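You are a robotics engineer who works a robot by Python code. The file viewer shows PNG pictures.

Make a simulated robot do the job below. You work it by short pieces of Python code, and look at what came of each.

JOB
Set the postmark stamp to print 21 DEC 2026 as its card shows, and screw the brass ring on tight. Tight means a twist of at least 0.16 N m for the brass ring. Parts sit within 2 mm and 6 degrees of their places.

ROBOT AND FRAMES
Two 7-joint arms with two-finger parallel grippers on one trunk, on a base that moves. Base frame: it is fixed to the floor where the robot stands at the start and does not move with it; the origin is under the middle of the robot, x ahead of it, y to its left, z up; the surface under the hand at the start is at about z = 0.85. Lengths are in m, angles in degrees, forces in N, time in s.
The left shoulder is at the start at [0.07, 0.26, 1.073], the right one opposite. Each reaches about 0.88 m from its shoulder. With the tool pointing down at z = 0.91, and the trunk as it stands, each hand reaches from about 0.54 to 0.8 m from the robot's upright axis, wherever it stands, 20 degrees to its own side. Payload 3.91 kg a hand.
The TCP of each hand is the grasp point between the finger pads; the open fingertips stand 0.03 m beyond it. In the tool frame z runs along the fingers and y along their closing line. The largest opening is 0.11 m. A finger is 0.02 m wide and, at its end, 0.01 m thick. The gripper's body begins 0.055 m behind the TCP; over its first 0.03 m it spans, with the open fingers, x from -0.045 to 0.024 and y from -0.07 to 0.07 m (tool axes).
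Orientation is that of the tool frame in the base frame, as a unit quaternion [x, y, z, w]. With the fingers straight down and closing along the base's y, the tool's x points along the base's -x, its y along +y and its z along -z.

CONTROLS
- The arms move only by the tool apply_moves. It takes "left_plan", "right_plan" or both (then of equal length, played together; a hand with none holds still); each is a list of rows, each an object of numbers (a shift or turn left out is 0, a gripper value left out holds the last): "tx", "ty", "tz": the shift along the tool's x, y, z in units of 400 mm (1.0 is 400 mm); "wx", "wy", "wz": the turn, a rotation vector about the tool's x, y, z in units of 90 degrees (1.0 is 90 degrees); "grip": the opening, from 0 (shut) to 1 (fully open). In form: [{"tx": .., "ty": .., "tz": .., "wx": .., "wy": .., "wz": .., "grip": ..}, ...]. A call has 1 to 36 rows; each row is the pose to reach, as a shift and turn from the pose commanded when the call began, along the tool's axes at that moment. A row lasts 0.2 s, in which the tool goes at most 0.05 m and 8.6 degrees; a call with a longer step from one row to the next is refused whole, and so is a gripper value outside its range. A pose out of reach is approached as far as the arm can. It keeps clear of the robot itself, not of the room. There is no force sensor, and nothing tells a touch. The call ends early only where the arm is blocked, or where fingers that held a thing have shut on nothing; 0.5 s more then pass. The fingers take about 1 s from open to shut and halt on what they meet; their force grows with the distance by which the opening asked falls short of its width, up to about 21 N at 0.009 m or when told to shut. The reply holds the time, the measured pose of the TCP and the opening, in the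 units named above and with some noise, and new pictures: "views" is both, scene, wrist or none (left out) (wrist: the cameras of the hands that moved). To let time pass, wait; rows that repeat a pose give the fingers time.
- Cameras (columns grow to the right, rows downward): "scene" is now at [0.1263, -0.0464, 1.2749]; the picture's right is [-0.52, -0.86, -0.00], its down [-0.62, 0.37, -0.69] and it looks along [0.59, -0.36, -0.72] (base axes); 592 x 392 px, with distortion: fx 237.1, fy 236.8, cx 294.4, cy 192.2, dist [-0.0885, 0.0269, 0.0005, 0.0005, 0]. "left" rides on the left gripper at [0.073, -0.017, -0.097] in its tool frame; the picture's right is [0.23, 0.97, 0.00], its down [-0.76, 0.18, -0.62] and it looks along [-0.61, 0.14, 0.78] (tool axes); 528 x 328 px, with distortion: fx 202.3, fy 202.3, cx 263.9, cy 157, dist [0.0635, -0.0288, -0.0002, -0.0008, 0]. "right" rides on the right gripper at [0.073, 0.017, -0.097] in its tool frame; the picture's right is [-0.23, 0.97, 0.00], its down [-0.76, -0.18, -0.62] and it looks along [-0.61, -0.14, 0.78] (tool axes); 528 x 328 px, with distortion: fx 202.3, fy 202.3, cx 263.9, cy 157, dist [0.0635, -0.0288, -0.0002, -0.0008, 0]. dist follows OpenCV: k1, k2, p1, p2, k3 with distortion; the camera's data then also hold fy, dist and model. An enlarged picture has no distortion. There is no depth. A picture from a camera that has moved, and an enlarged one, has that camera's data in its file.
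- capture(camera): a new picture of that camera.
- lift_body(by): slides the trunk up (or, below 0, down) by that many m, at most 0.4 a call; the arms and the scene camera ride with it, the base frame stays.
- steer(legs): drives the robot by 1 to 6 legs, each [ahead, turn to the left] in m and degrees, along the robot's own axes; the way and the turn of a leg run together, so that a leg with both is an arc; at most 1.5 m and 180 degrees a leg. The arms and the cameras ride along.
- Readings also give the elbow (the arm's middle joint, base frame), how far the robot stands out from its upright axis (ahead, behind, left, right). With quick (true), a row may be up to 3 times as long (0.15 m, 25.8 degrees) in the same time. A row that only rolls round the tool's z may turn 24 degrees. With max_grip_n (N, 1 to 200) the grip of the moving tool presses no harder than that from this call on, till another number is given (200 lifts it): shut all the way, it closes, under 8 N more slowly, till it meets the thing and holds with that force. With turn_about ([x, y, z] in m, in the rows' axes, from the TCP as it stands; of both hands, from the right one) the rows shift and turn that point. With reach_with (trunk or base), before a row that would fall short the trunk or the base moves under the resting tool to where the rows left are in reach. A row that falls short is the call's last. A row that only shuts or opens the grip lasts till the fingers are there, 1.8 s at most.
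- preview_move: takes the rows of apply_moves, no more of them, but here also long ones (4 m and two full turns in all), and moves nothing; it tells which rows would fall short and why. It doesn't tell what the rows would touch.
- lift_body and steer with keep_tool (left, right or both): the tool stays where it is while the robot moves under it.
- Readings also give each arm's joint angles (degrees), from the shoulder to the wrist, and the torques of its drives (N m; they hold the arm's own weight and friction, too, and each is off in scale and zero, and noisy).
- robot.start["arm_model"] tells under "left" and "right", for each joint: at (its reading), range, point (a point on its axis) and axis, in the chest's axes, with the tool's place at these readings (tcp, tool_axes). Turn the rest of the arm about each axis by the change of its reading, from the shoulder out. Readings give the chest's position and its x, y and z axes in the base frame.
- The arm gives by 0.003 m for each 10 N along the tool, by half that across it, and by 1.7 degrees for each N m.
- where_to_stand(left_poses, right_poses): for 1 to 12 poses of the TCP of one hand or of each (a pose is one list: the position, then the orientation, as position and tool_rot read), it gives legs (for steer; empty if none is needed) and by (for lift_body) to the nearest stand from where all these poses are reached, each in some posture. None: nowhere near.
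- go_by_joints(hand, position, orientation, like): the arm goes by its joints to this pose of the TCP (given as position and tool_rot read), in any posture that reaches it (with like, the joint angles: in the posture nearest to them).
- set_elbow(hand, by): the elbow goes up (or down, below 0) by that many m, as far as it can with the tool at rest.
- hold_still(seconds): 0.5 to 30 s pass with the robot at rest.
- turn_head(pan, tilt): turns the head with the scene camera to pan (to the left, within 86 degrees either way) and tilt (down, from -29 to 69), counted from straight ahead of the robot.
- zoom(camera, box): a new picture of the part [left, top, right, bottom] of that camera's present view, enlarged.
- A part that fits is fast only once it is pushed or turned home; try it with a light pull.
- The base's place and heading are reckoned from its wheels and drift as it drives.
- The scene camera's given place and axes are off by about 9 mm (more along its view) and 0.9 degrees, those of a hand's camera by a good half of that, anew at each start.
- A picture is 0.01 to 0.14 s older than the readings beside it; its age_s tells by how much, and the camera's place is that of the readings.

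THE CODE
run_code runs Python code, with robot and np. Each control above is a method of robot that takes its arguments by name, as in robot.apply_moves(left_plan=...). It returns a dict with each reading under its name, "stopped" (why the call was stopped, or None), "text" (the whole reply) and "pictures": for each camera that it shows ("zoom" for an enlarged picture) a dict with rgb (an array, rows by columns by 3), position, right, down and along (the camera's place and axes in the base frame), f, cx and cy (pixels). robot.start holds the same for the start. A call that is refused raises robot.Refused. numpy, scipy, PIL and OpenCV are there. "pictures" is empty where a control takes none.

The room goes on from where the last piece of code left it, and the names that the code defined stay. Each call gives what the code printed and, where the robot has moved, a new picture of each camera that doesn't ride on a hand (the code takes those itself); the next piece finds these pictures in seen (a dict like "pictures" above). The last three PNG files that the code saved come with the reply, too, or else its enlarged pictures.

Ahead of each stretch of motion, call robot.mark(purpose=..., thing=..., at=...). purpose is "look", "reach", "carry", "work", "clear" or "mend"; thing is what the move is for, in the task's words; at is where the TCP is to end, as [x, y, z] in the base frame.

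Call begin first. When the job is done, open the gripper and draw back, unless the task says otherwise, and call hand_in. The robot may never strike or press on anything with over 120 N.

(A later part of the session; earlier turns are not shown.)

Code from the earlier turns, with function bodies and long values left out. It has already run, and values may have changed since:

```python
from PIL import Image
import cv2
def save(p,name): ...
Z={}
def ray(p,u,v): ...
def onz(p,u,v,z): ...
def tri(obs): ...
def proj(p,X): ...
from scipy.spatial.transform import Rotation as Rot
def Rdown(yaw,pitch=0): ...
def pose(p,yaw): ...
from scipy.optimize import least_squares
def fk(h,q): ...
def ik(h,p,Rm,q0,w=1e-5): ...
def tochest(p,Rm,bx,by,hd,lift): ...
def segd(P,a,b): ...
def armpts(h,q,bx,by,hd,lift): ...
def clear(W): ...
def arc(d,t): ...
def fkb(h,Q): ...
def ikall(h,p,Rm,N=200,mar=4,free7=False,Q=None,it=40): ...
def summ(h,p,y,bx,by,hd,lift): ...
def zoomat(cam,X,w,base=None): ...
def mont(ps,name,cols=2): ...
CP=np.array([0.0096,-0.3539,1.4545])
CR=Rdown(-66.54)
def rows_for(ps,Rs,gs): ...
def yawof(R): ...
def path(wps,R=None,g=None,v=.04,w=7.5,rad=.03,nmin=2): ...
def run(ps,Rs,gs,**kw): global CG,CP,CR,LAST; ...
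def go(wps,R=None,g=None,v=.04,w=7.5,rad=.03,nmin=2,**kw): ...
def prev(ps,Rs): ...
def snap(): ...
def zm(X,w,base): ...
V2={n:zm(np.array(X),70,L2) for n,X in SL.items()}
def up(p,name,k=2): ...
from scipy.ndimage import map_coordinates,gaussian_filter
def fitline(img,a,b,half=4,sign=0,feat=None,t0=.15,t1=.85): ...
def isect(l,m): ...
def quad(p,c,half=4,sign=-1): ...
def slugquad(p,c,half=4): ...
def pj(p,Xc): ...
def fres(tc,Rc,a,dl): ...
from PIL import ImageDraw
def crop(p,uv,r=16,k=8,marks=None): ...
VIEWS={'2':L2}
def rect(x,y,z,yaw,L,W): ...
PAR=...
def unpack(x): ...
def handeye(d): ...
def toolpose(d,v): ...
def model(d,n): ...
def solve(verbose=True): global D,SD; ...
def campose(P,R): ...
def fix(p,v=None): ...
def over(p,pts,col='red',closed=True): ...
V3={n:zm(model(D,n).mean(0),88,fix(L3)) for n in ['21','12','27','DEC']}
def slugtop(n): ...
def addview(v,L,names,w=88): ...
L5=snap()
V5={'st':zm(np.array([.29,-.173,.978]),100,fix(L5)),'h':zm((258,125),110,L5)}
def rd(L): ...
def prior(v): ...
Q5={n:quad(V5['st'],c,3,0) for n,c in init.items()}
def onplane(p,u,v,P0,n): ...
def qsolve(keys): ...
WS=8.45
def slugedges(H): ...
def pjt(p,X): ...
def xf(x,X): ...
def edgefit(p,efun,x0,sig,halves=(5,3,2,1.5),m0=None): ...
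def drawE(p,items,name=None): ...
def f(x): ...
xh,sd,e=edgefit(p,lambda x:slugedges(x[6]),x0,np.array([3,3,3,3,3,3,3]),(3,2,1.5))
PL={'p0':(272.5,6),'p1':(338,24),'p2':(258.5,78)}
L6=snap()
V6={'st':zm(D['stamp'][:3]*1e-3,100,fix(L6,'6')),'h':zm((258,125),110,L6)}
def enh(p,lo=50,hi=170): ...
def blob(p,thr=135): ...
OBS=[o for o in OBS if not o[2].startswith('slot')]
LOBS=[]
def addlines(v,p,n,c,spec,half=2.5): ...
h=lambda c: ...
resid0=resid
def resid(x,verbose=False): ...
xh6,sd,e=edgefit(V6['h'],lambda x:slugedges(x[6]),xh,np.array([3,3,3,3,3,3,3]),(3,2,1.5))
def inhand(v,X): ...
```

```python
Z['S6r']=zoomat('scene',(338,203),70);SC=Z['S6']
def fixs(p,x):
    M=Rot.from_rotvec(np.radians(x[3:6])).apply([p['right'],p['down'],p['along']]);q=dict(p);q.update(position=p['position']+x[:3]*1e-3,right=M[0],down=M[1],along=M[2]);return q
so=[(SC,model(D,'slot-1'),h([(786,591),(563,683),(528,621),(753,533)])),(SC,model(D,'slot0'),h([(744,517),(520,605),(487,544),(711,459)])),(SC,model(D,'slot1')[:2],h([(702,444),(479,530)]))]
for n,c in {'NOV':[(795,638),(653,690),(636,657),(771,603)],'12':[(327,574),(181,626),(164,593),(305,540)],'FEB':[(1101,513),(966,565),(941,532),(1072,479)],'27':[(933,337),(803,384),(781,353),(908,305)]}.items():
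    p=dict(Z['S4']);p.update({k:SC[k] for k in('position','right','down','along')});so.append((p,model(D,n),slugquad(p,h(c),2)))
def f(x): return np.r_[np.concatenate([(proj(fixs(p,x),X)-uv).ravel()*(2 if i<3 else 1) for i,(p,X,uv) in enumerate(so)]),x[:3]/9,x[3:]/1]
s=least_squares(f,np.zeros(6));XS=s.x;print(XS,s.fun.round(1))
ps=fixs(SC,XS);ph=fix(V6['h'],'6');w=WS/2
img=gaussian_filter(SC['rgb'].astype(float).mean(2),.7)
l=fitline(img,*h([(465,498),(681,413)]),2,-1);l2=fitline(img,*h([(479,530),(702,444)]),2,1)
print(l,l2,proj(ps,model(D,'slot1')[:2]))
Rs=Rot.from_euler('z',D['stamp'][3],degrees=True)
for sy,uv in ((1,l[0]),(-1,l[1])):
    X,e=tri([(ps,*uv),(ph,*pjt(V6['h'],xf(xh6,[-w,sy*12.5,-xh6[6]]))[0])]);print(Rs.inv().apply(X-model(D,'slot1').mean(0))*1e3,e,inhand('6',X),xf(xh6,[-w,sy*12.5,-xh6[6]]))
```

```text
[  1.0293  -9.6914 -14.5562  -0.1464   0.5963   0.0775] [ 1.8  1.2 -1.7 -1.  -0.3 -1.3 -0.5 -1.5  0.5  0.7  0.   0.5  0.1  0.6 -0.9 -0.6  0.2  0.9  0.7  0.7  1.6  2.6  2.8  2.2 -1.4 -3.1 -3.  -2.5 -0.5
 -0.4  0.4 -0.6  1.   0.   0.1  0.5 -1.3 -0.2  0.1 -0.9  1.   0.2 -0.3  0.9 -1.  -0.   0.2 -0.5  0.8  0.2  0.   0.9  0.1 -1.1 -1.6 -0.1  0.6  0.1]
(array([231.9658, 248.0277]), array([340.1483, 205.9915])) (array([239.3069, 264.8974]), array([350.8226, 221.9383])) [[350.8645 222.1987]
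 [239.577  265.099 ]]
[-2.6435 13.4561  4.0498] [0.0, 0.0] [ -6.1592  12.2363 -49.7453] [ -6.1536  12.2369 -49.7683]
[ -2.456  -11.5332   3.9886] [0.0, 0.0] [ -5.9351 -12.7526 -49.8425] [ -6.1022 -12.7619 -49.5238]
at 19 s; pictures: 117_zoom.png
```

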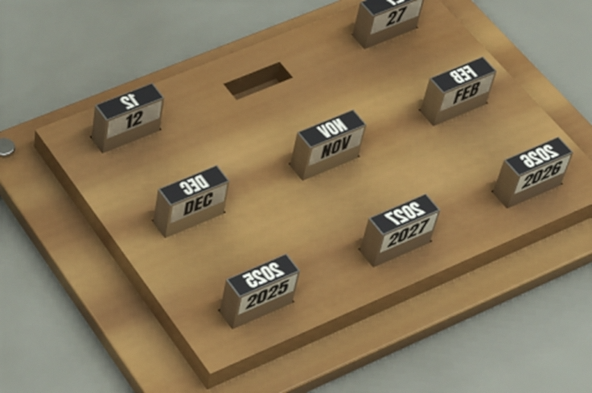

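```python
def slotedges(ks=(-1,0,1),skip=()):
    _,_,_,_,L,W,pt=D['stamp'];E=[]
    for k in ks:
        c=rect(k*pt,0,0,0,L,W)
        E+=[(c[i],c[(i+1)%4],0) for i in range(4) if (k,i) not in skip]
    return E
def stamp_guess(v):
    P,R=toolpose(D,v);Rl=R*Rdown(0).inv()
    return np.r_[inhand(v,D['stamp'][:3]*1e-3),np.degrees((Rl.inv()*Rot.from_euler('z',D['stamp'][3],degrees=True)).as_rotvec())]
def coarse(p,E,x0,rng=2.5,zr=(-1.5,0,1.5)):
    img=gaussian_filter(p['rgb'].astype(float).mean(2),1.2);gy,gx=np.gradient(img);best=None
    X=np.vstack([np.linspace(a,b,12)[1:-1] for a,b,_ in E]);T=np.vstack([[np.diff(pjt(p,xf(x0,np.array([a,b]))),axis=0)[0]]*10 for a,b,_ in E]);N=np.c_[-T[:,1],T[:,0]]/np.linalg.norm(T,axis=1)[:,None]
    X=xf(x0,X)
    for dz in zr:
      for dx in np.arange(-rng,rng+.01,.2):
        for dy in np.arange(-rng,rng+.01,.2):
            uv=pjt(p,X+[dx,dy,dz]);g=np.abs(map_coordinates(gx,uv.T[::-1],order=1)*N[:,0]+map_coordinates(gy,uv.T[::-1],order=1)*N[:,1]);sc=np.sqrt(g).sum()
            if best is None or sc>best[0]: best=(sc,np.array([dx,dy,dz]))
    x=np.array(x0,float);x[:3]+=best[1];return x
NV=[6]
def newview():
    NV[0]+=1;v=str(NV[0]);L=snap();VIEWS[v]=L;prior(v);D['v'+v]=np.array(PAR['v'+v][0]);return v,L
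def meas(k,xh0,E):
    v,L=newview();ps_=zm(D['stamp'][:3]*1e-3,100,fix(L,v));ph_=zm((258,125),110,L)
    g=stamp_guess(v);x=coarse(ps_,E,g)
    xs,sd,e=edgefit(ps_,lambda x:E,x,np.array([1,1,1,.15,.15,.3]),(2.5,2,1.5),m0=g);print('stamp',xs,xs-g,sd,e.round(1))
    x1,sd,e=edgefit(ph_,lambda x:slugedges(26.4)[:7],xh0[:6],np.array([1,1,1,.5,.5,.5]),(4,2,1.5));print('held',x1,e.round(1))
    Rr=Rot.from_rotvec(np.radians(xs[3:]));off=lambda xx:Rr.inv().apply(xf(xx,[0,0,-26.4])-xs[:3])-[k*D['stamp'][6],0,0]
    print('bottom rel. slot',off(xh0),off(x1),'rot',(x1[3:]-xs[3:]).round(2))
    drawE(dict(ps_,rgb=enh(ps_,30,190)),[(xs,E,'red'),(x1,slugedges(26.4),'lime')],'z1.png')
    sc=zoomat('scene',(271,203),50);Image.fromarray(sc['rgb']).resize((1184,786),Image.BICUBIC).save('z2.png')
    return dict(v=v,xs=xs,xh=x1,off=off(xh0),ps=ps_,ph=ph_,sc=sc)
XH=(xh+xh6)/2
r=go([CP+Rs.apply([-1.6,-.95,-2.8])*1e-3],Rdown(-7.33))
E1=slotedges(skip=[(1,1),(1,2)])
M7=meas(1,XH,E1)
```

```text
t 19.5 stop None cmd [ 0.2993 -0.1815  1.0277] -7.33 d(mm) [-1.6 -1.1  0.6] dR [-0.01 -0.11 -0.24] gap 0.0242
   q [120.7, 40.6, -125.9, 131.8, -64.1, 7.6, -125.5] tau [17.66, -4.05, 5.7, -1.39, 0.07, -0.16, -0.15] el [0.457, -0.0349, 1.3914] chest [-0.1255, 0.0821, 1.2531]
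stamp [-12.8939  -0.8067 -50.488    0.0405   0.0586   0.1042] [ 0.1184 -0.3745  0.3005 -0.0241  0.0117  0.0565] [0.0563 0.0166 0.1339 0.1364 0.1319 0.0712] [ 0.1 -0.  -0.1  0.   0.  -0.   0.7 -0.1 -0.  -0.1 -0.   0.1  0.1  0.1 -0.  -0.3  0.1  0.1 -0.   0.1]
held [ -1.7292   0.0135 -23.4572  -0.4523   0.11     0.1471] [-0.1 -0.  -0.1  1.5  0.1  0.   0.1  0.1 -0.  -0.1 -0.   0.  -0.1 -1.3]
bottom rel. slot [-0.0371  0.5209  0.8845] [0.111  0.592  0.6427] rot [-0.49  0.05  0.04]
at 20 s; pictures: scene, z1.png, z2.png
```

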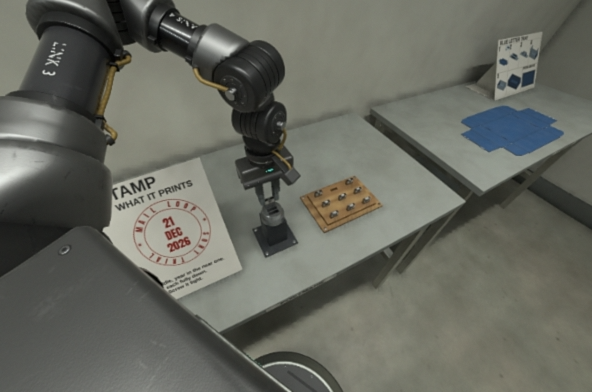

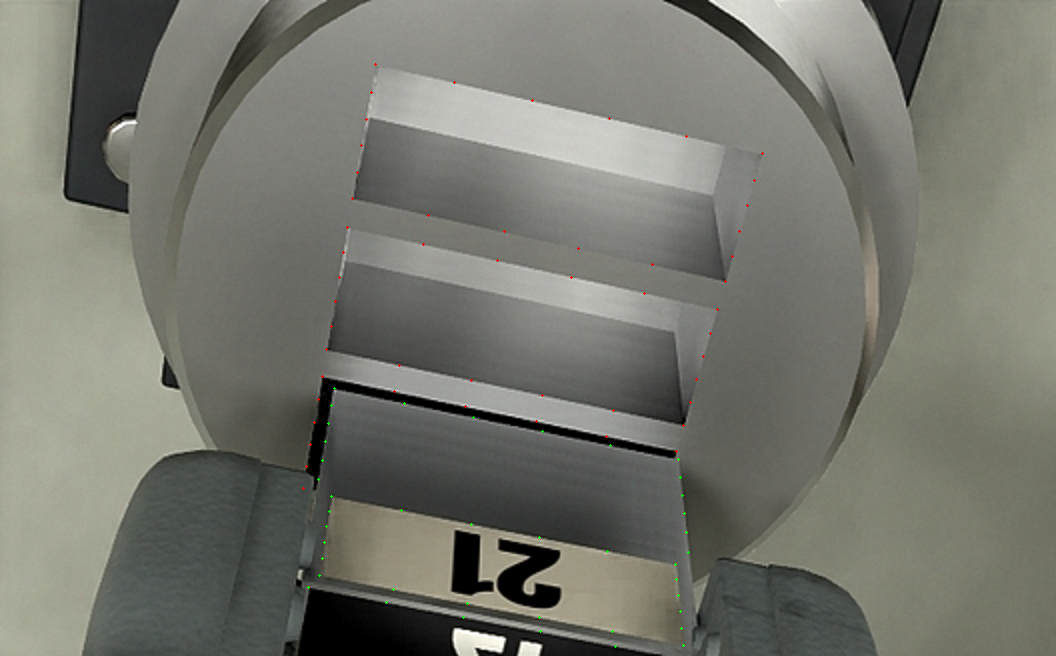

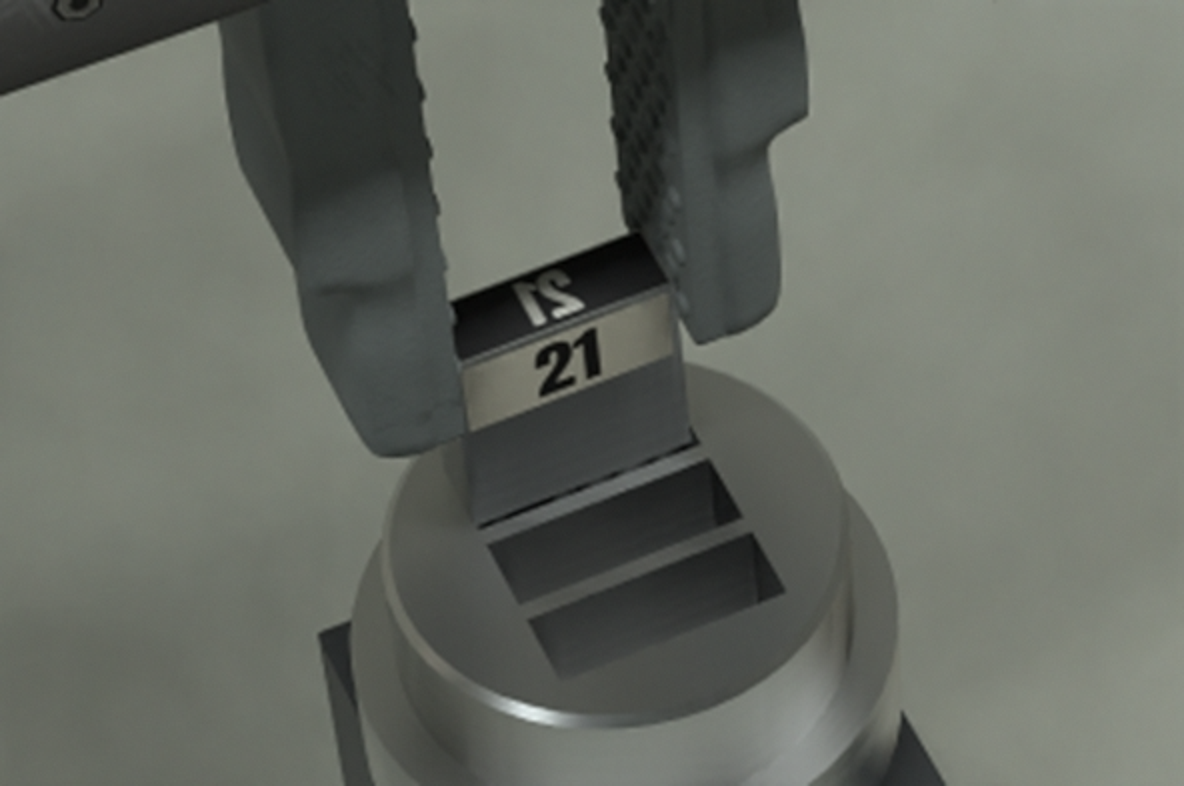

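```python
def steps(ds,R=None,gs=None,**kw):
    ps=[CP+Rs.apply(d)*1e-3 for d in ds];return run(ps,[R or CR]*len(ps),gs or [None]*len(ps),**kw)
def steps(ds,R=None,gs=None,**kw):
    ps=[CP+Rs.apply(d)*1e-3 for d in ds];return run(ps,[CR if R is None else R]*len(ps),gs or [None]*len(ps),**kw)
r=steps([[0,-.55,0],[0,-.6,-.5],[0,-.6,-1.8],[0,-.6,-3.5]])
M8=meas(1,XH,E1)
```

```text
t 20.6 stop None cmd [ 0.2992 -0.1821  1.0242] -7.33 d(mm) [-1.3 -0.2  1.3] dR [ 0.01  0.11 -0.35] gap 0.0242
   q [120.1, 40.7, -125.9, 131.3, -64.0, 7.3, -125.9] tau [18.05, -4.22, 4.7, -1.96, -0.46, -0.47, -0.16] el [0.4573, -0.0354, 1.3898] chest [-0.1257, 0.0821, 1.2531]
stamp [-13.0525   0.1517 -47.7637  -0.0344  -0.0447   0.0826] [-0.1134  0.2631 -0.7698 -0.0183  0.0419  0.0177] [0.0544 0.0164 0.1271 0.1358 0.1307 0.0717] [ 0.1  0.1 -0.1  0.1  0.1 -0.   0.   0.1  0.  -0.  -0.1  0.   0.1 -0.   0.  -0.1 -0.  -0.1  0.2 -0.4]
held [ -1.7606   0.0357 -23.4123  -0.691    0.0979   0.0377] [-0.1  0.  -0.1 -0.1  0.  -0.   1.3 -0.1 -0.1 -0.1  0.2  0.2 -0.1 -1.1]
bottom rel. slot [ 0.1194 -0.4331 -1.8596] [ 0.241  -0.4494 -2.0557] rot [-0.66  0.14 -0.04]
at 21 s; pictures: scene, z1.png, z2.png
```

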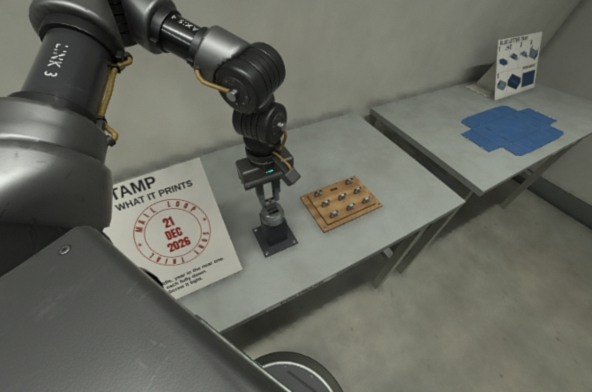

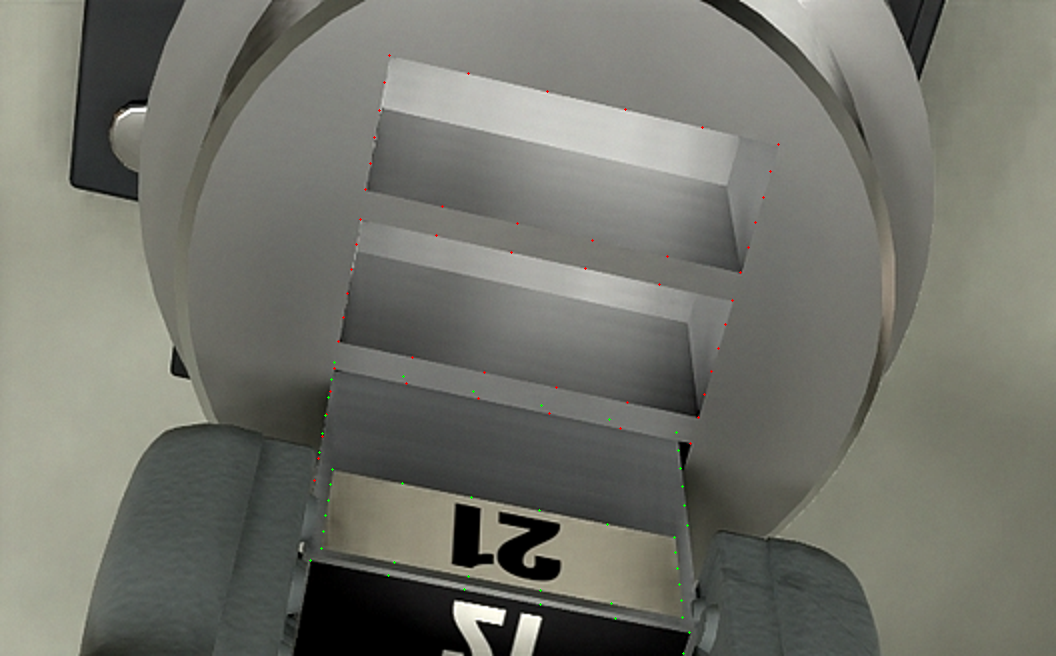

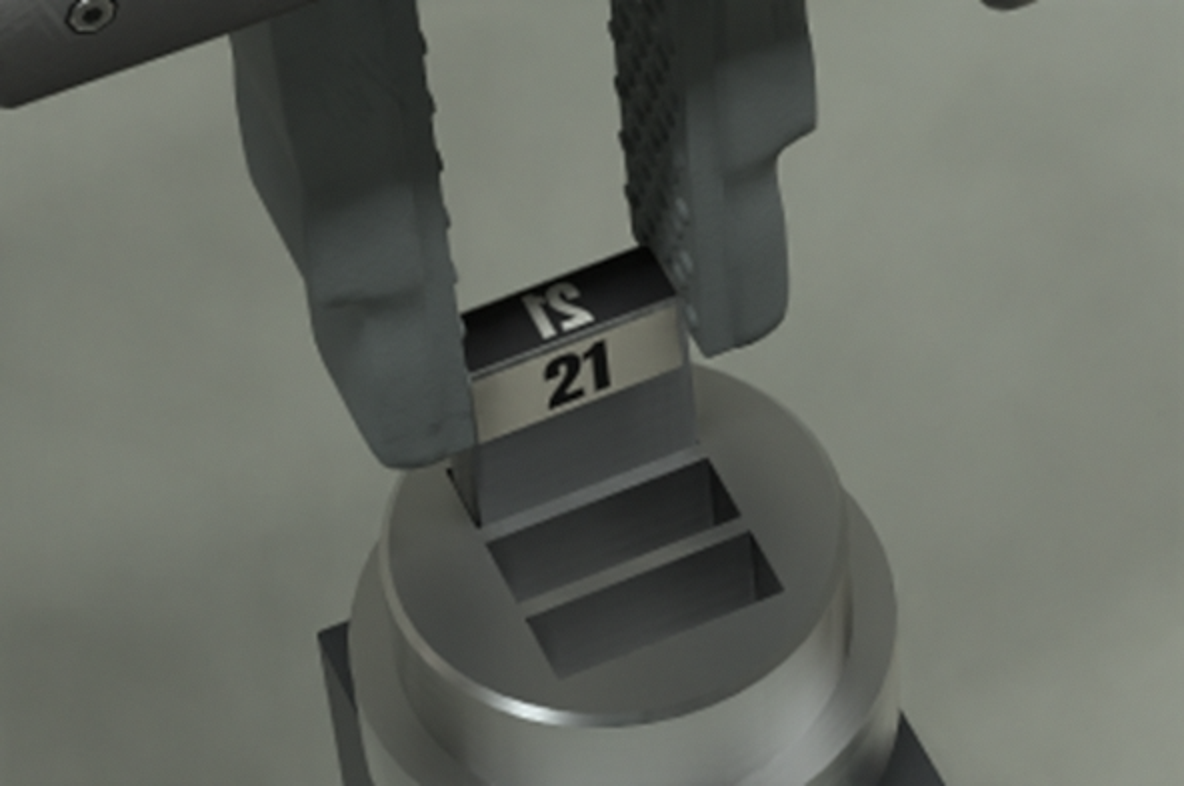

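```python
robot.mark(purpose='work',thing='day slug 21',at=list(CP+[0,0,-.0155]))
r=steps([[0,.5,-2],[0,.6,-6],[0,.6,-10],[0,.6,-13],[0,.6,-14.7],[0,.6,-15.8]])
E1b=slotedges(ks=(-1,0))
M9=meas(1,XH,E1b)
```

```text
t 22.0 stop None cmd [ 0.2993 -0.1815  1.0084] -7.33 d(mm) [-0.5 -1.3  4.2] dR [-0.24 -0.21 -0.35] gap 0.0242
   q [118.3, 40.5, -126.2, 131.1, -63.6, 5.1, -126.1] tau [13.22, -2.93, 3.31, -0.29, -0.19, -0.08, -0.07] el [0.4598, -0.0399, 1.3801] chest [-0.1266, 0.0826, 1.2521]
stamp [-12.9845   0.0361 -35.374    0.0829   0.0887   0.0247] [ 0.831   0.2647 -0.8133 -0.0074  0.0472  0.0385] [0.0553 0.0202 0.1216 0.1374 0.1327 0.0846] [ 0.1  0.1 -0.   0.  -0.1 -0.   0.3 -0.1  0.  -0.  -0.1  0.   0.2  0.   0.  -0.3]
held [ -1.6335   0.0227 -23.5433  -0.234    0.165    0.1489] [-0.  -0.1  0.1 -0.1 -0.1  0.1 -0.2  0.5 -0.1  0.   0.1  0.1  0.  -0.4]
bottom rel. slot [  0.0753  -0.328  -14.2228] [  0.294   -0.1473 -14.5513] rot [-0.32  0.08  0.12]
at 22 s; pictures: scene, z1.png, z2.png
```

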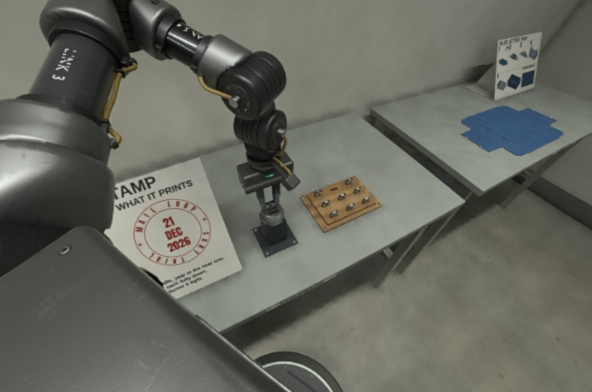

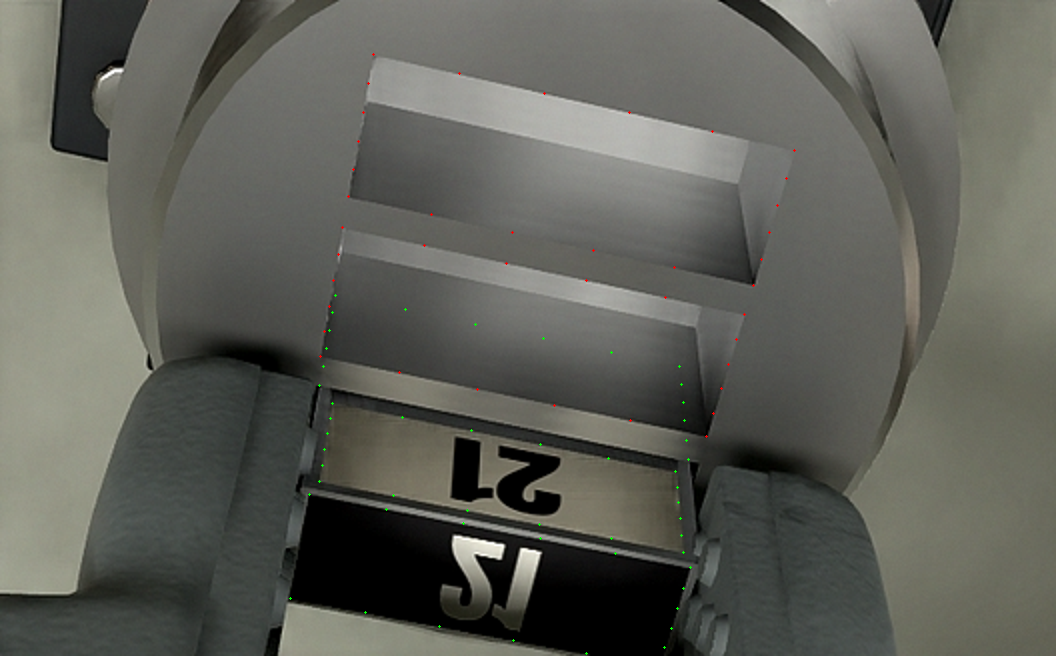

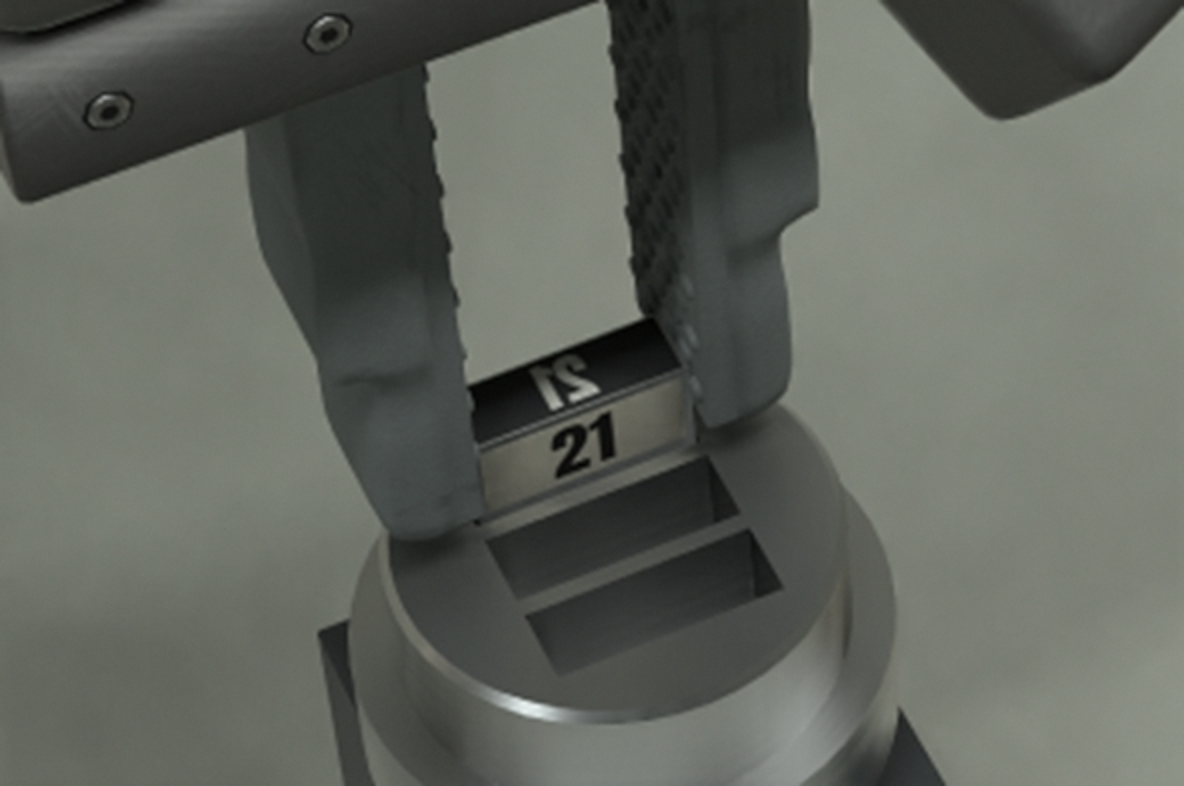

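```python
_,_,_,_,Ls_,Ws_,pt=D['stamp']
for M,cs in ((M9,{-1:(738,183),0:(695,327)}),(M8,{-1:(727,185),0:(688,323)}),(M7,{-1:(714,194),0:(675,332)})):
    for k,uv in cs.items():
        s=least_squares(lambda z:pjt(M['ps'],xf(M['xs'],[k*pt+Ws_/2,Ls_/2,-z[0]]))[0]-h(uv),[14.]);print(k,s.x,s.fun)
p=fix(V5['st'],'5')
for n,uv in [('slot-1',(294,84)),('slot0',(269,146)),('slot1',(245.5,203))]:
    c=model(D,n)[2];s=least_squares(lambda z:proj(p,c-[0,0,z[0]])[0]-uv,[.01]);print('depth',s.x,s.fun)
p=fix(V5['hole'],'5');c=onz(p,188,179,.8677);s=least_squares(lambda z:proj(p,c-[0,0,z[0]])[0]-[228,161],[.01]);print('rack depth',s.x,s.fun)
print(tri([(fix(V2['NOV'],'2'),184,84.5),(fix(V3['NOV'],'3'),149,54)]),tri([(fix(V2['NOV'],'2'),356,125),(fix(V3['NOV'],'3'),395,117)]),D['slug'])
```

```text
-1 [16.1086] [-0.4538  0.0721]
0 [16.0664] [ 0.002  -0.0002]
-1 [15.9809] [-0.4533  0.0759]
0 [15.8524] [-0.3364  0.0382]
-1 [16.1739] [-0.8593  0.1286]
0 [15.9832] [-0.2691  0.0265]
depth [0.0156] [-0.8068  0.5805]
depth [0.0155] [-0.5728  0.3335]
depth [0.0158] [-0.5502  0.2649]
rack depth [0.0098] [0.2694 0.6242]
(array([ 0.2678, -0.4331,  0.8679]), [0.0, 0.0]) (array([ 0.2711, -0.407 ,  0.8677]), [0.0, 0.0]) [ 25.0776   8.4773 885.6829]
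at 22 s; pictures: none, as the robot has not moved
```

```python
robot.mark(purpose='clear',thing='day slug 21',at=list(CP+[0,0,.03]))
r=steps([[0,0,1.5],[0,0,10],[0,0,28]],gs=[.042]*3)
Ma=snap();A1=zm(D['stamp'][:3]*1e-3,110,fix(Ma))
def grasp_target(n,ox=5.0,depth=7.5): return slugtop(n)+Rs.apply([-ox,0,30-depth])*1e-3
robot.mark(purpose='reach',thing='month slug DEC',at=list(grasp_target('DEC')))
g=grasp_target('DEC')-np.array([0,.3,1.5])*1e-3
r=go([[.295,-.24,1.04],g+[0,0,.075],g+[0,0,.014]],Rdown(-7.3),v=.04,rad=.04)
def measrack(n,others):
    v,L=newview();out=[]
    for m in [n]+others:
        p=zm(model(D,m).mean(0),88,fix(L,v));g=np.r_[inhand(v,slugtop(m)),stamp_guess(v)[3:]]
        E=slugedges(26.4)[:7];x=coarse(p,E,g);x,sd,e=edgefit(p,lambda x:E,x,np.array([1,1,1,.15,.15,.3]),(2.5,2,1.5),m0=g)
        print(m,x,(x-g).round(2),np.abs(e).max().round(2));out.append((p,x,drawE(p,[(x,E,'red')])[::1,::1]))
    Image.fromarray(out[0][2]).save('z1.png');return out[0][1]
xd=measrack('DEC',['NOV','12'])
save(A1,'z2.png')
```

```text
t 23.1 stop None cmd [ 0.2993 -0.1815  1.0364] -7.33 d(mm) [ 0.2 -1.   1.4] dR [-0.13 -0.22  0.22] gap 0.0423
   q [121.5, 41.1, -124.8, 131.7, -65.2, 8.8, -125.1] tau [17.25, -4.7, 5.16, -1.49, -0.06, 0.01, -0.13] el [0.4558, -0.0312, 1.3935] chest [-0.1261, 0.0824, 1.2519]
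t 25.5 stop None cmd [ 0.277  -0.3609  0.9207] -7.3 d(mm) [-1.  -0.4  0.6] dR [-0.13 -0.22  0.19] gap 0.0423
   q [101.2, 17.9, -126.7, 88.5, -57.0, 11.2, -140.0] tau [25.88, 0.52, 5.99, -1.73, 0.03, -0.12, -0.11] el [0.3715, -0.1775, 1.3068] chest [-0.126, 0.0829, 1.2523]
DEC [  4.3606  -0.3335 -36.3437   0.1157   0.1282  -0.3299] [-0.75 -0.24 -0.06  0.06  0.03 -0.01] 0.25
NOV [  3.8229 -60.2804 -36.1633   0.0254   0.1138  -0.3561] [-1.01 -0.2   0.18 -0.03  0.01 -0.04] 0.15
12 [ 49.3794  -0.6418 -36.4085   0.066    0.0944  -0.3475] [-0.7  -0.31 -0.05  0.01 -0.   -0.03] 0.24
at 25 s; pictures: scene, z1.png, z2.png
```

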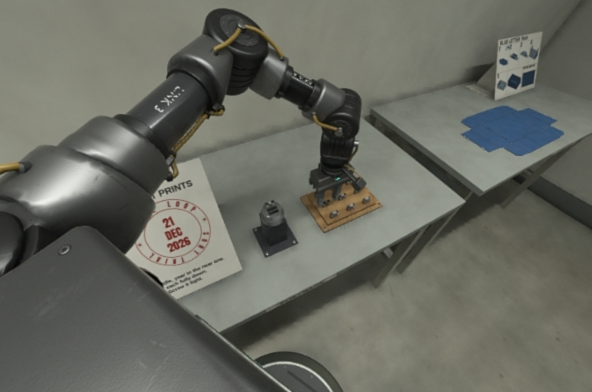

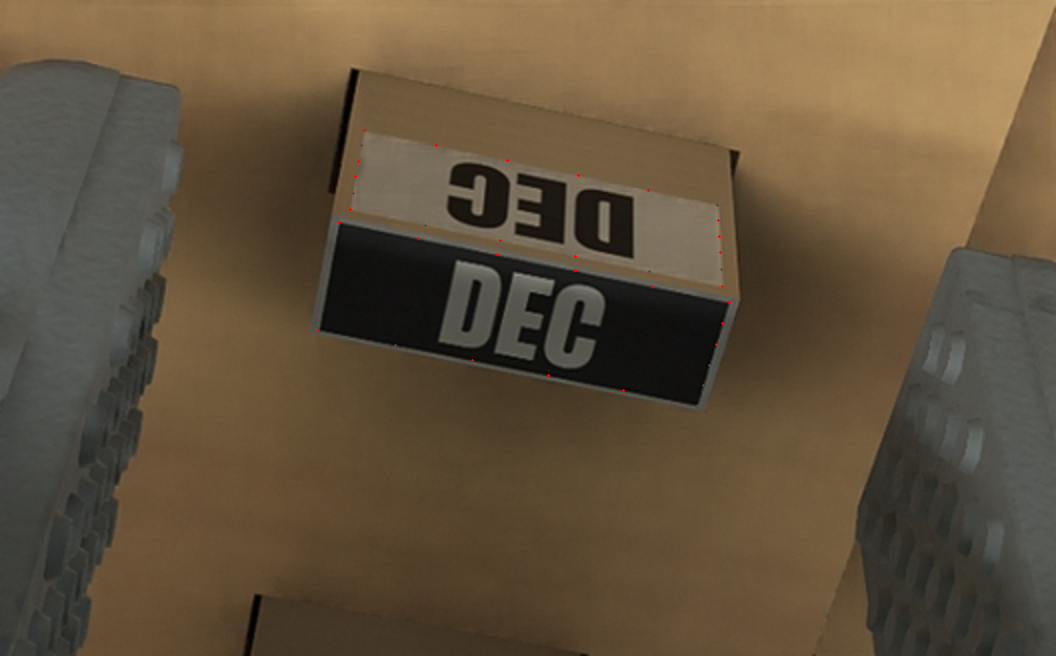

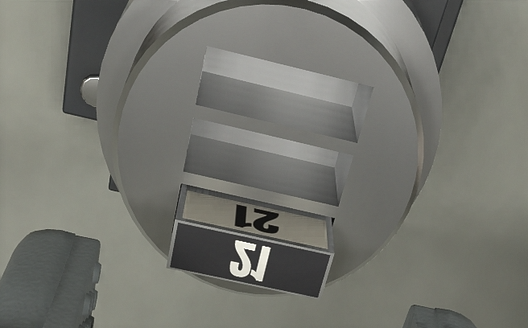

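```python
def pick(x,ox=5.0,depth=8.5):
    tgt=CP+Rs.apply([x[0]-ox,x[1],x[2]+30-depth])*1e-3
    a=path([tgt],Rdown(yawof(CR)+x[5]),v=.008)
    r=run(list(a[0])+[tgt],a[1]+[a[1][-1]],a[2]+[.018])
    assert .022<r['left_finger_gap']<.026
    L=snap();p=zm((258,135),110,L);E=slugedges(26.4)[:7];g=np.array([ox,0,depth-30,0,0,0])
    x=coarse(p,E,g);x,sd,e=edgefit(p,lambda x:E,x,np.array([1,1,1,.7,.7,.7]),(2.5,2,1.5),m0=g);print('held',x,e.round(1))
    drawE(p,[(x,E,'red')],'z3.png');return x
xg=pick(xd)
assert 3.5<xg[0]<6.5 and abs(xg[2]+21.5)<2 and np.abs(xg[3:]).max()<2
def above(k,xg,gap):
    b=xf(xg,[0,0,-28]);return np.array([.2993,-.1815,1.0277])+Rs.apply(M7['xs'][:3]+[k*11.0,0,gap]-b)*1e-3
t=above(0,xg,3.)+Rs.apply([-.0004,0,0])
robot.mark(purpose='carry',thing='month slug DEC',at=list(above(0,xg,-16)))
r=go([CP+[0,0,.08],[.279,-.28,1.055],t+[0,0,.028],t],Rdown(-7.45),v=.035,rad=.03)
M10=meas(0,xg,slotedges(ks=(-1,0),skip=[(0,1),(0,2)]))
```

```text
t 27.3 stop None cmd [ 0.2764 -0.3611  0.9058] -7.63 d(mm) [ 0.8 -1.2  2.4] dR [-0.13 -0.22 -0.05] gap 0.0242
   q [99.5, 17.3, -127.3, 87.1, -56.1, 10.5, -141.0] tau [24.91, -0.43, 5.24, -1.76, 0.04, -0.2, -0.13] el [0.3712, -0.1799, 1.2974] chest [-0.1259, 0.0833, 1.2523]
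held [  6.291    0.2691 -23.0084  -0.2512  -0.7548  -0.3828] [-0.1  0.3  0.3  1.  -1.1 -0.9 -0.1  0.1 -0.2 -0.3 -0.3 -0.5  0.3  0.3]
t 30.2 stop None cmd [ 0.2794 -0.1798  1.0312] -7.45 d(mm) [0.6 1.8 2.3] dR [-0.13 -0.22 -0.23] gap 0.0242
   q [119.2, 39.4, -121.6, 134.3, -66.2, 7.6, -120.8] tau [17.56, -4.31, 4.82, -1.29, 0.02, -0.07, -0.12] el [0.4522, -0.0461, 1.3878] chest [-0.1251, 0.0834, 1.2516]
stamp [  5.6082  -1.736  -54.8641   0.1425   0.2013   0.1401] [ 0.098  -0.3232  0.3188  0.014   0.0063  0.1069] [0.1031 0.0248 0.2085 0.1425 0.1439 0.1172] [-0.   0.  -0.1  0.1 -0.   0.  -0.2 -0.  -0.   0.   0.3 -0. ]
held [  6.3513   0.2917 -23.0392  -0.3833  -1.0096  -0.3805] [-0.1 -0.1  0.4  1.1 -1.2 -1.3 -0.2  0.3 -0.6 -0.6 -0.2 -0.3 -0.  -0.1]
bottom rel. slot [1.0156 1.8992 5.4571] [1.1931 1.8601 5.4292] rot [-0.53 -1.21 -0.52]
at 30 s; pictures: scene, z3.png, z1.png, z2.png
```

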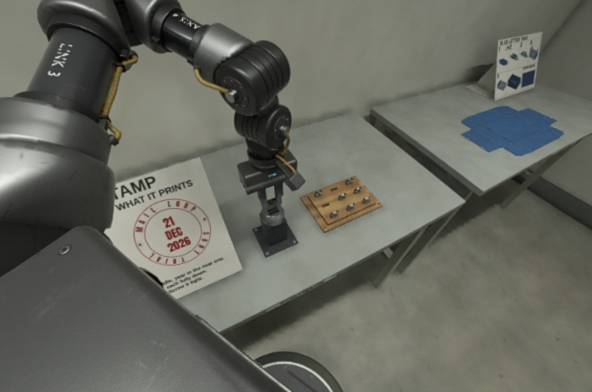

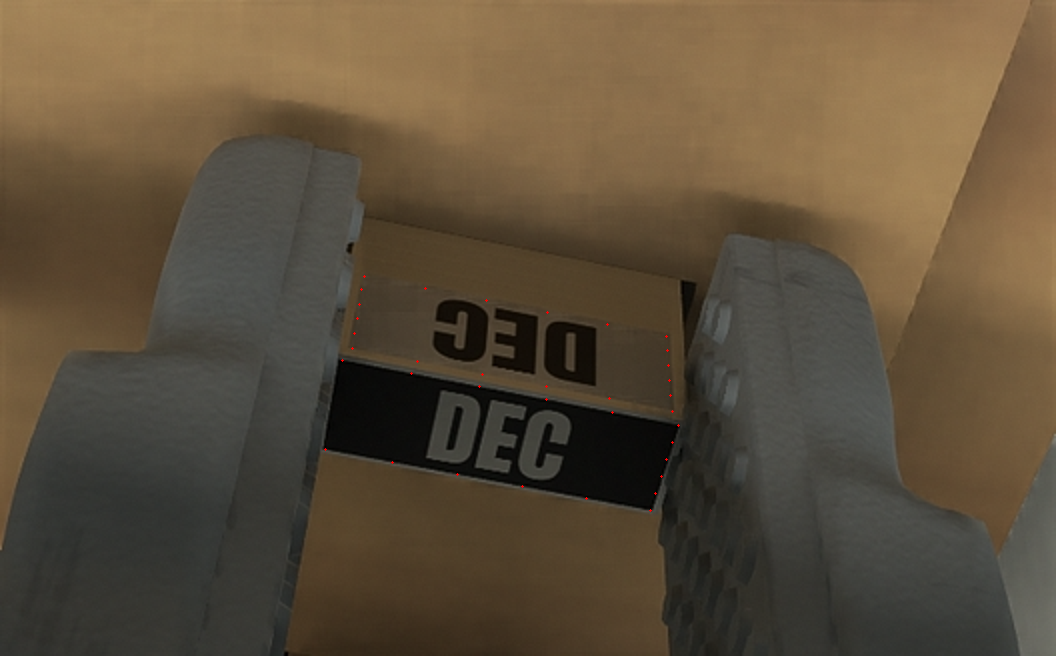

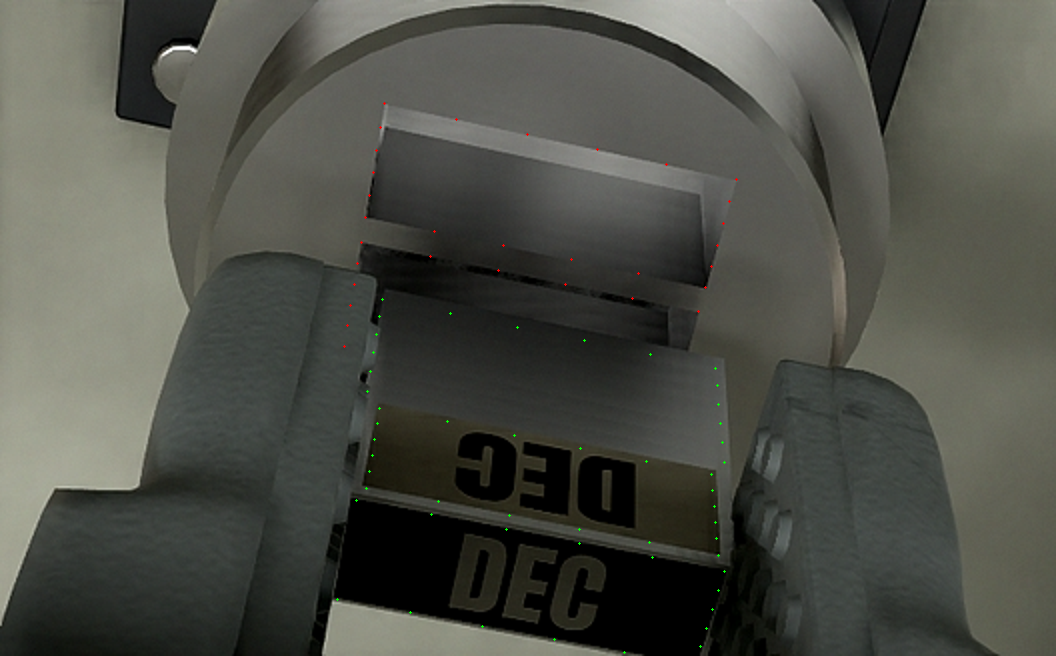

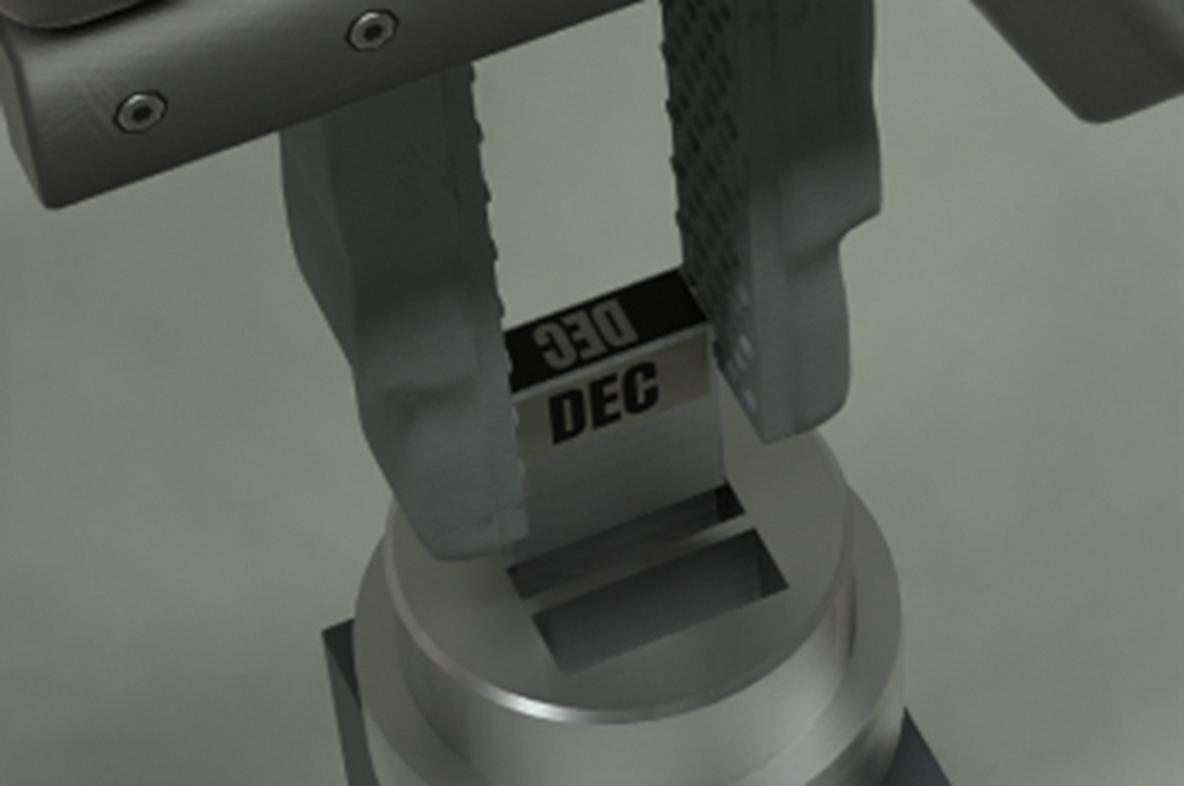

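```python
def Eheld(tagsign=0): return [(a,b,tagsign if i<4 else sg) for i,(a,b,sg) in enumerate(slugedges(26.4))]
def refit(M,g,tagsign=0):
    E=Eheld(tagsign);x=coarse(M['ph'],E,g,1.5,(-1.5,-.75,0,.75,1.5))
    x,sd,e=edgefit(M['ph'],lambda x:E,x,np.array([2,2,2,1,1,1]),(4,3,2,1.5),m0=g);print('held',x,sd,e.round(1));return x
def offs(M,k,x):
    Rr=Rot.from_rotvec(np.radians(M['xs'][3:]));return Rr.inv().apply(xf(x,[0,0,-26.4])-M['xs'][:3])-[k*D['stamp'][6],0,0]
def scene_check(M,k,x,name='z2.png'):
    sc=M['sc'];img=gaussian_filter(sc['rgb'].astype(float).mean(2),.7);p=dict(sc);p.update({kk:SC[kk] for kk in('position','right','down','along')});p=fixs(p,XS)
    W=lambda X:D['stamp'][:3]*1e-3+Rs.apply(X)*1e-3
    Rr=Rot.from_rotvec(np.radians(M['xs'][3:]));B=proj(p,W(Rr.inv().apply(xf(x,np.array([[-WS/2,12.5,-26.4],[-WS/2,-12.5,-26.4]]))-M['xs'][:3])))
    S=np.vstack([proj(p,model(D,'slot%d'%j)) for j in range(-1,k+1)])
    I=Image.fromarray(enh(sc,20,150)).resize((1184,786),Image.BICUBIC);d=ImageDraw.Draw(I)
    for P,c in ((B,'lime'),(S,'red')):
        for u,v in (P+.5)*2-.5: d.ellipse([u-1,v-1,u+1,v+1],fill=c)
    I.crop((440,420,840,720)).resize((1200,900),Image.BICUBIC).save(name)
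xD=refit(M10,np.array([5.3,0,-21.8,0,0,0]),-1);print(offs(M10,0,xD),xD[3:]-M10['xs'][3:])
drawE(dict(M10['ph'],rgb=enh(M10['ph'],20,150)),[(xD,Eheld(),'lime'),(M10['xs'],slotedges(),'red')],'z1.png');scene_check(M10,0,xD)
```

```text
held [  4.9911  -0.0703 -21.2363   0.535    0.2836   0.1962] [0.1066 0.032  0.1574 0.1118 0.1112 0.1501] [ 0.3  0.1 -0.1 -0.1  0.1  0.1  0.1 -0.  -0.1 -0.1  0.2  0.2 -0.4 -0.1 -0.  -0.1  0.2 -1.9 -0.  -0.1]
[-0.7689  1.9318  7.2219] [0.3924 0.0823 0.0561]
at 30 s; pictures: z1.png, z2.png
```

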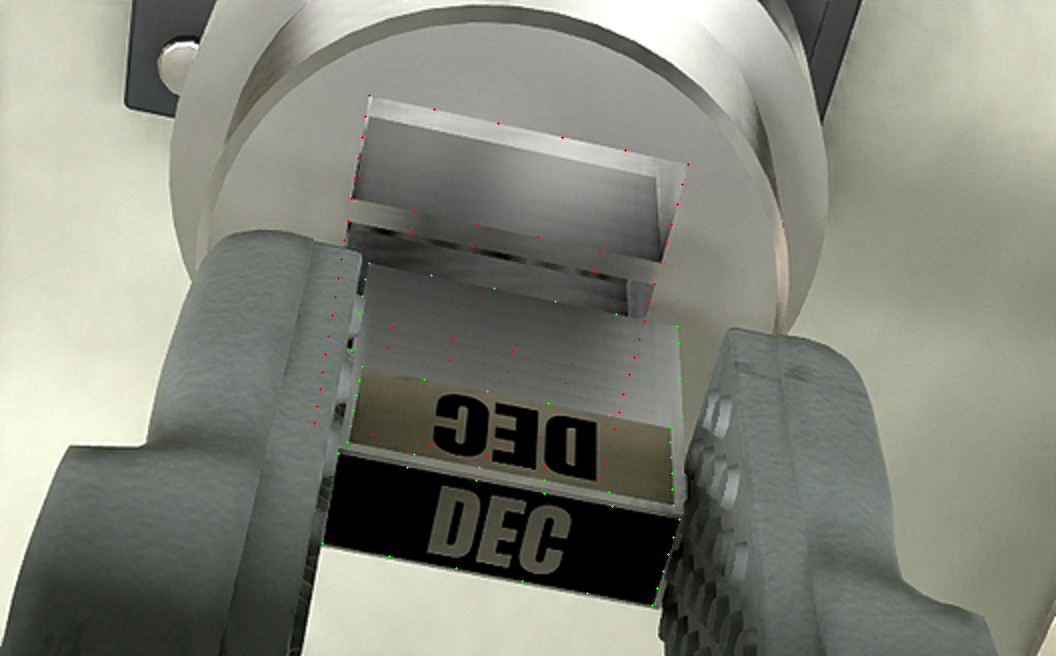

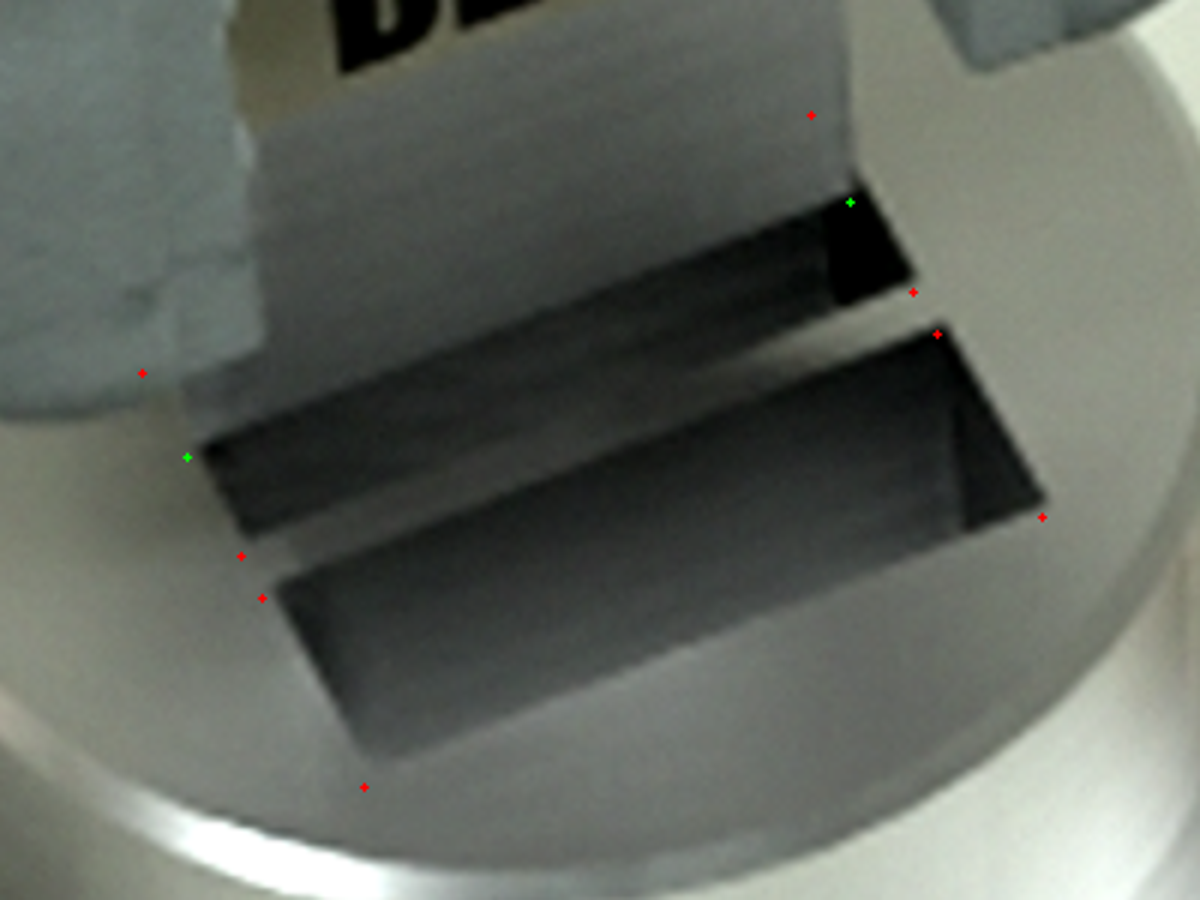

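```python
def meas2(k,x0,E,tagsign=0):
    v,L=newview();ps_=zm(D['stamp'][:3]*1e-3,100,fix(L,v));ph_=zm((258,125),110,L)
    g=stamp_guess(v);x=coarse(ps_,E,g,2)
    xs,sd,e=edgefit(ps_,lambda x:E,x,np.array([1,1,1,.15,.15,.3]),(2.5,2,1.5),m0=g);print('stamp',xs,xs-g,sd,e.round(1))
    M=dict(v=v,xs=xs,ps=ps_,ph=ph_,sc=zoomat('scene',(271,203),50));M['off']=offs(M,k,x0)
    Eh=Eheld(tagsign) if M['off'][2]>.5 else Eheld(tagsign)[:7]
    x1,sd,e=edgefit(ph_,lambda x:Eh,x0[:6],np.array([1,1,1,.5,.5,.5]),(3,2,1.5));print('held',x1,e.round(1));M['xh']=x1
    print('off',M['off'],offs(M,k,x1),'top above face',x1[2]-xs[2])
    drawE(dict(ph_,rgb=enh(ph_,20,160)),[(x0,Eh,'lime'),(xs,E,'red')],'z1.png');save(M['sc'],'z2.png');return M
E0=slotedges(ks=(-1,0),skip=[(0,1),(0,2),(0,3)])
r=steps([[.5,-1.3,-1.8],[.7,-1.8,-3.6],[.7,-1.8,-4.5]])
M11=meas2(0,xD,E0,-1)
```

```text
t 31.1 stop None cmd [ 0.2799 -0.1817  1.0267] -7.45 d(mm) [ 0.1 -1.   1.4] dR [-0.13 -0.22 -0.35] gap 0.0242
   q [118.3, 39.1, -121.8, 133.7, -66.0, 6.8, -121.1] tau [18.01, -2.46, 5.0, -0.76, -0.01, -0.13, -0.19] el [0.452, -0.0491, 1.3869] chest [-0.1259, 0.0826, 1.2524]
stamp [  5.3269   1.4404 -49.242    0.0411   0.0974   0.1111] [ 0.3029 -0.5825  1.1615 -0.0014  0.0079  0.0174] [0.1081 0.0391 0.2116 0.1448 0.1434 0.1366] [ 0.   0.  -0.1  0.   0.1  0.1 -0.  -0.   0.1  0. ]
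held [  5.0138  -0.0701 -21.2655   0.5455   0.3603   0.1447] [ 1.4  1.5 -0.2 -0.1  0.2  0.1  0.1 -0.  -0.1 -0.2  0.1  0.2 -0.3 -0.3 -0.1 -0.1  0.1 -1.9 -0.2  0.5]
off [-0.4721 -1.2623  1.6073] [-0.4845 -1.2573  1.5783] top above face 27.97652009597228
at 31 s; pictures: scene, z1.png, z2.png
```

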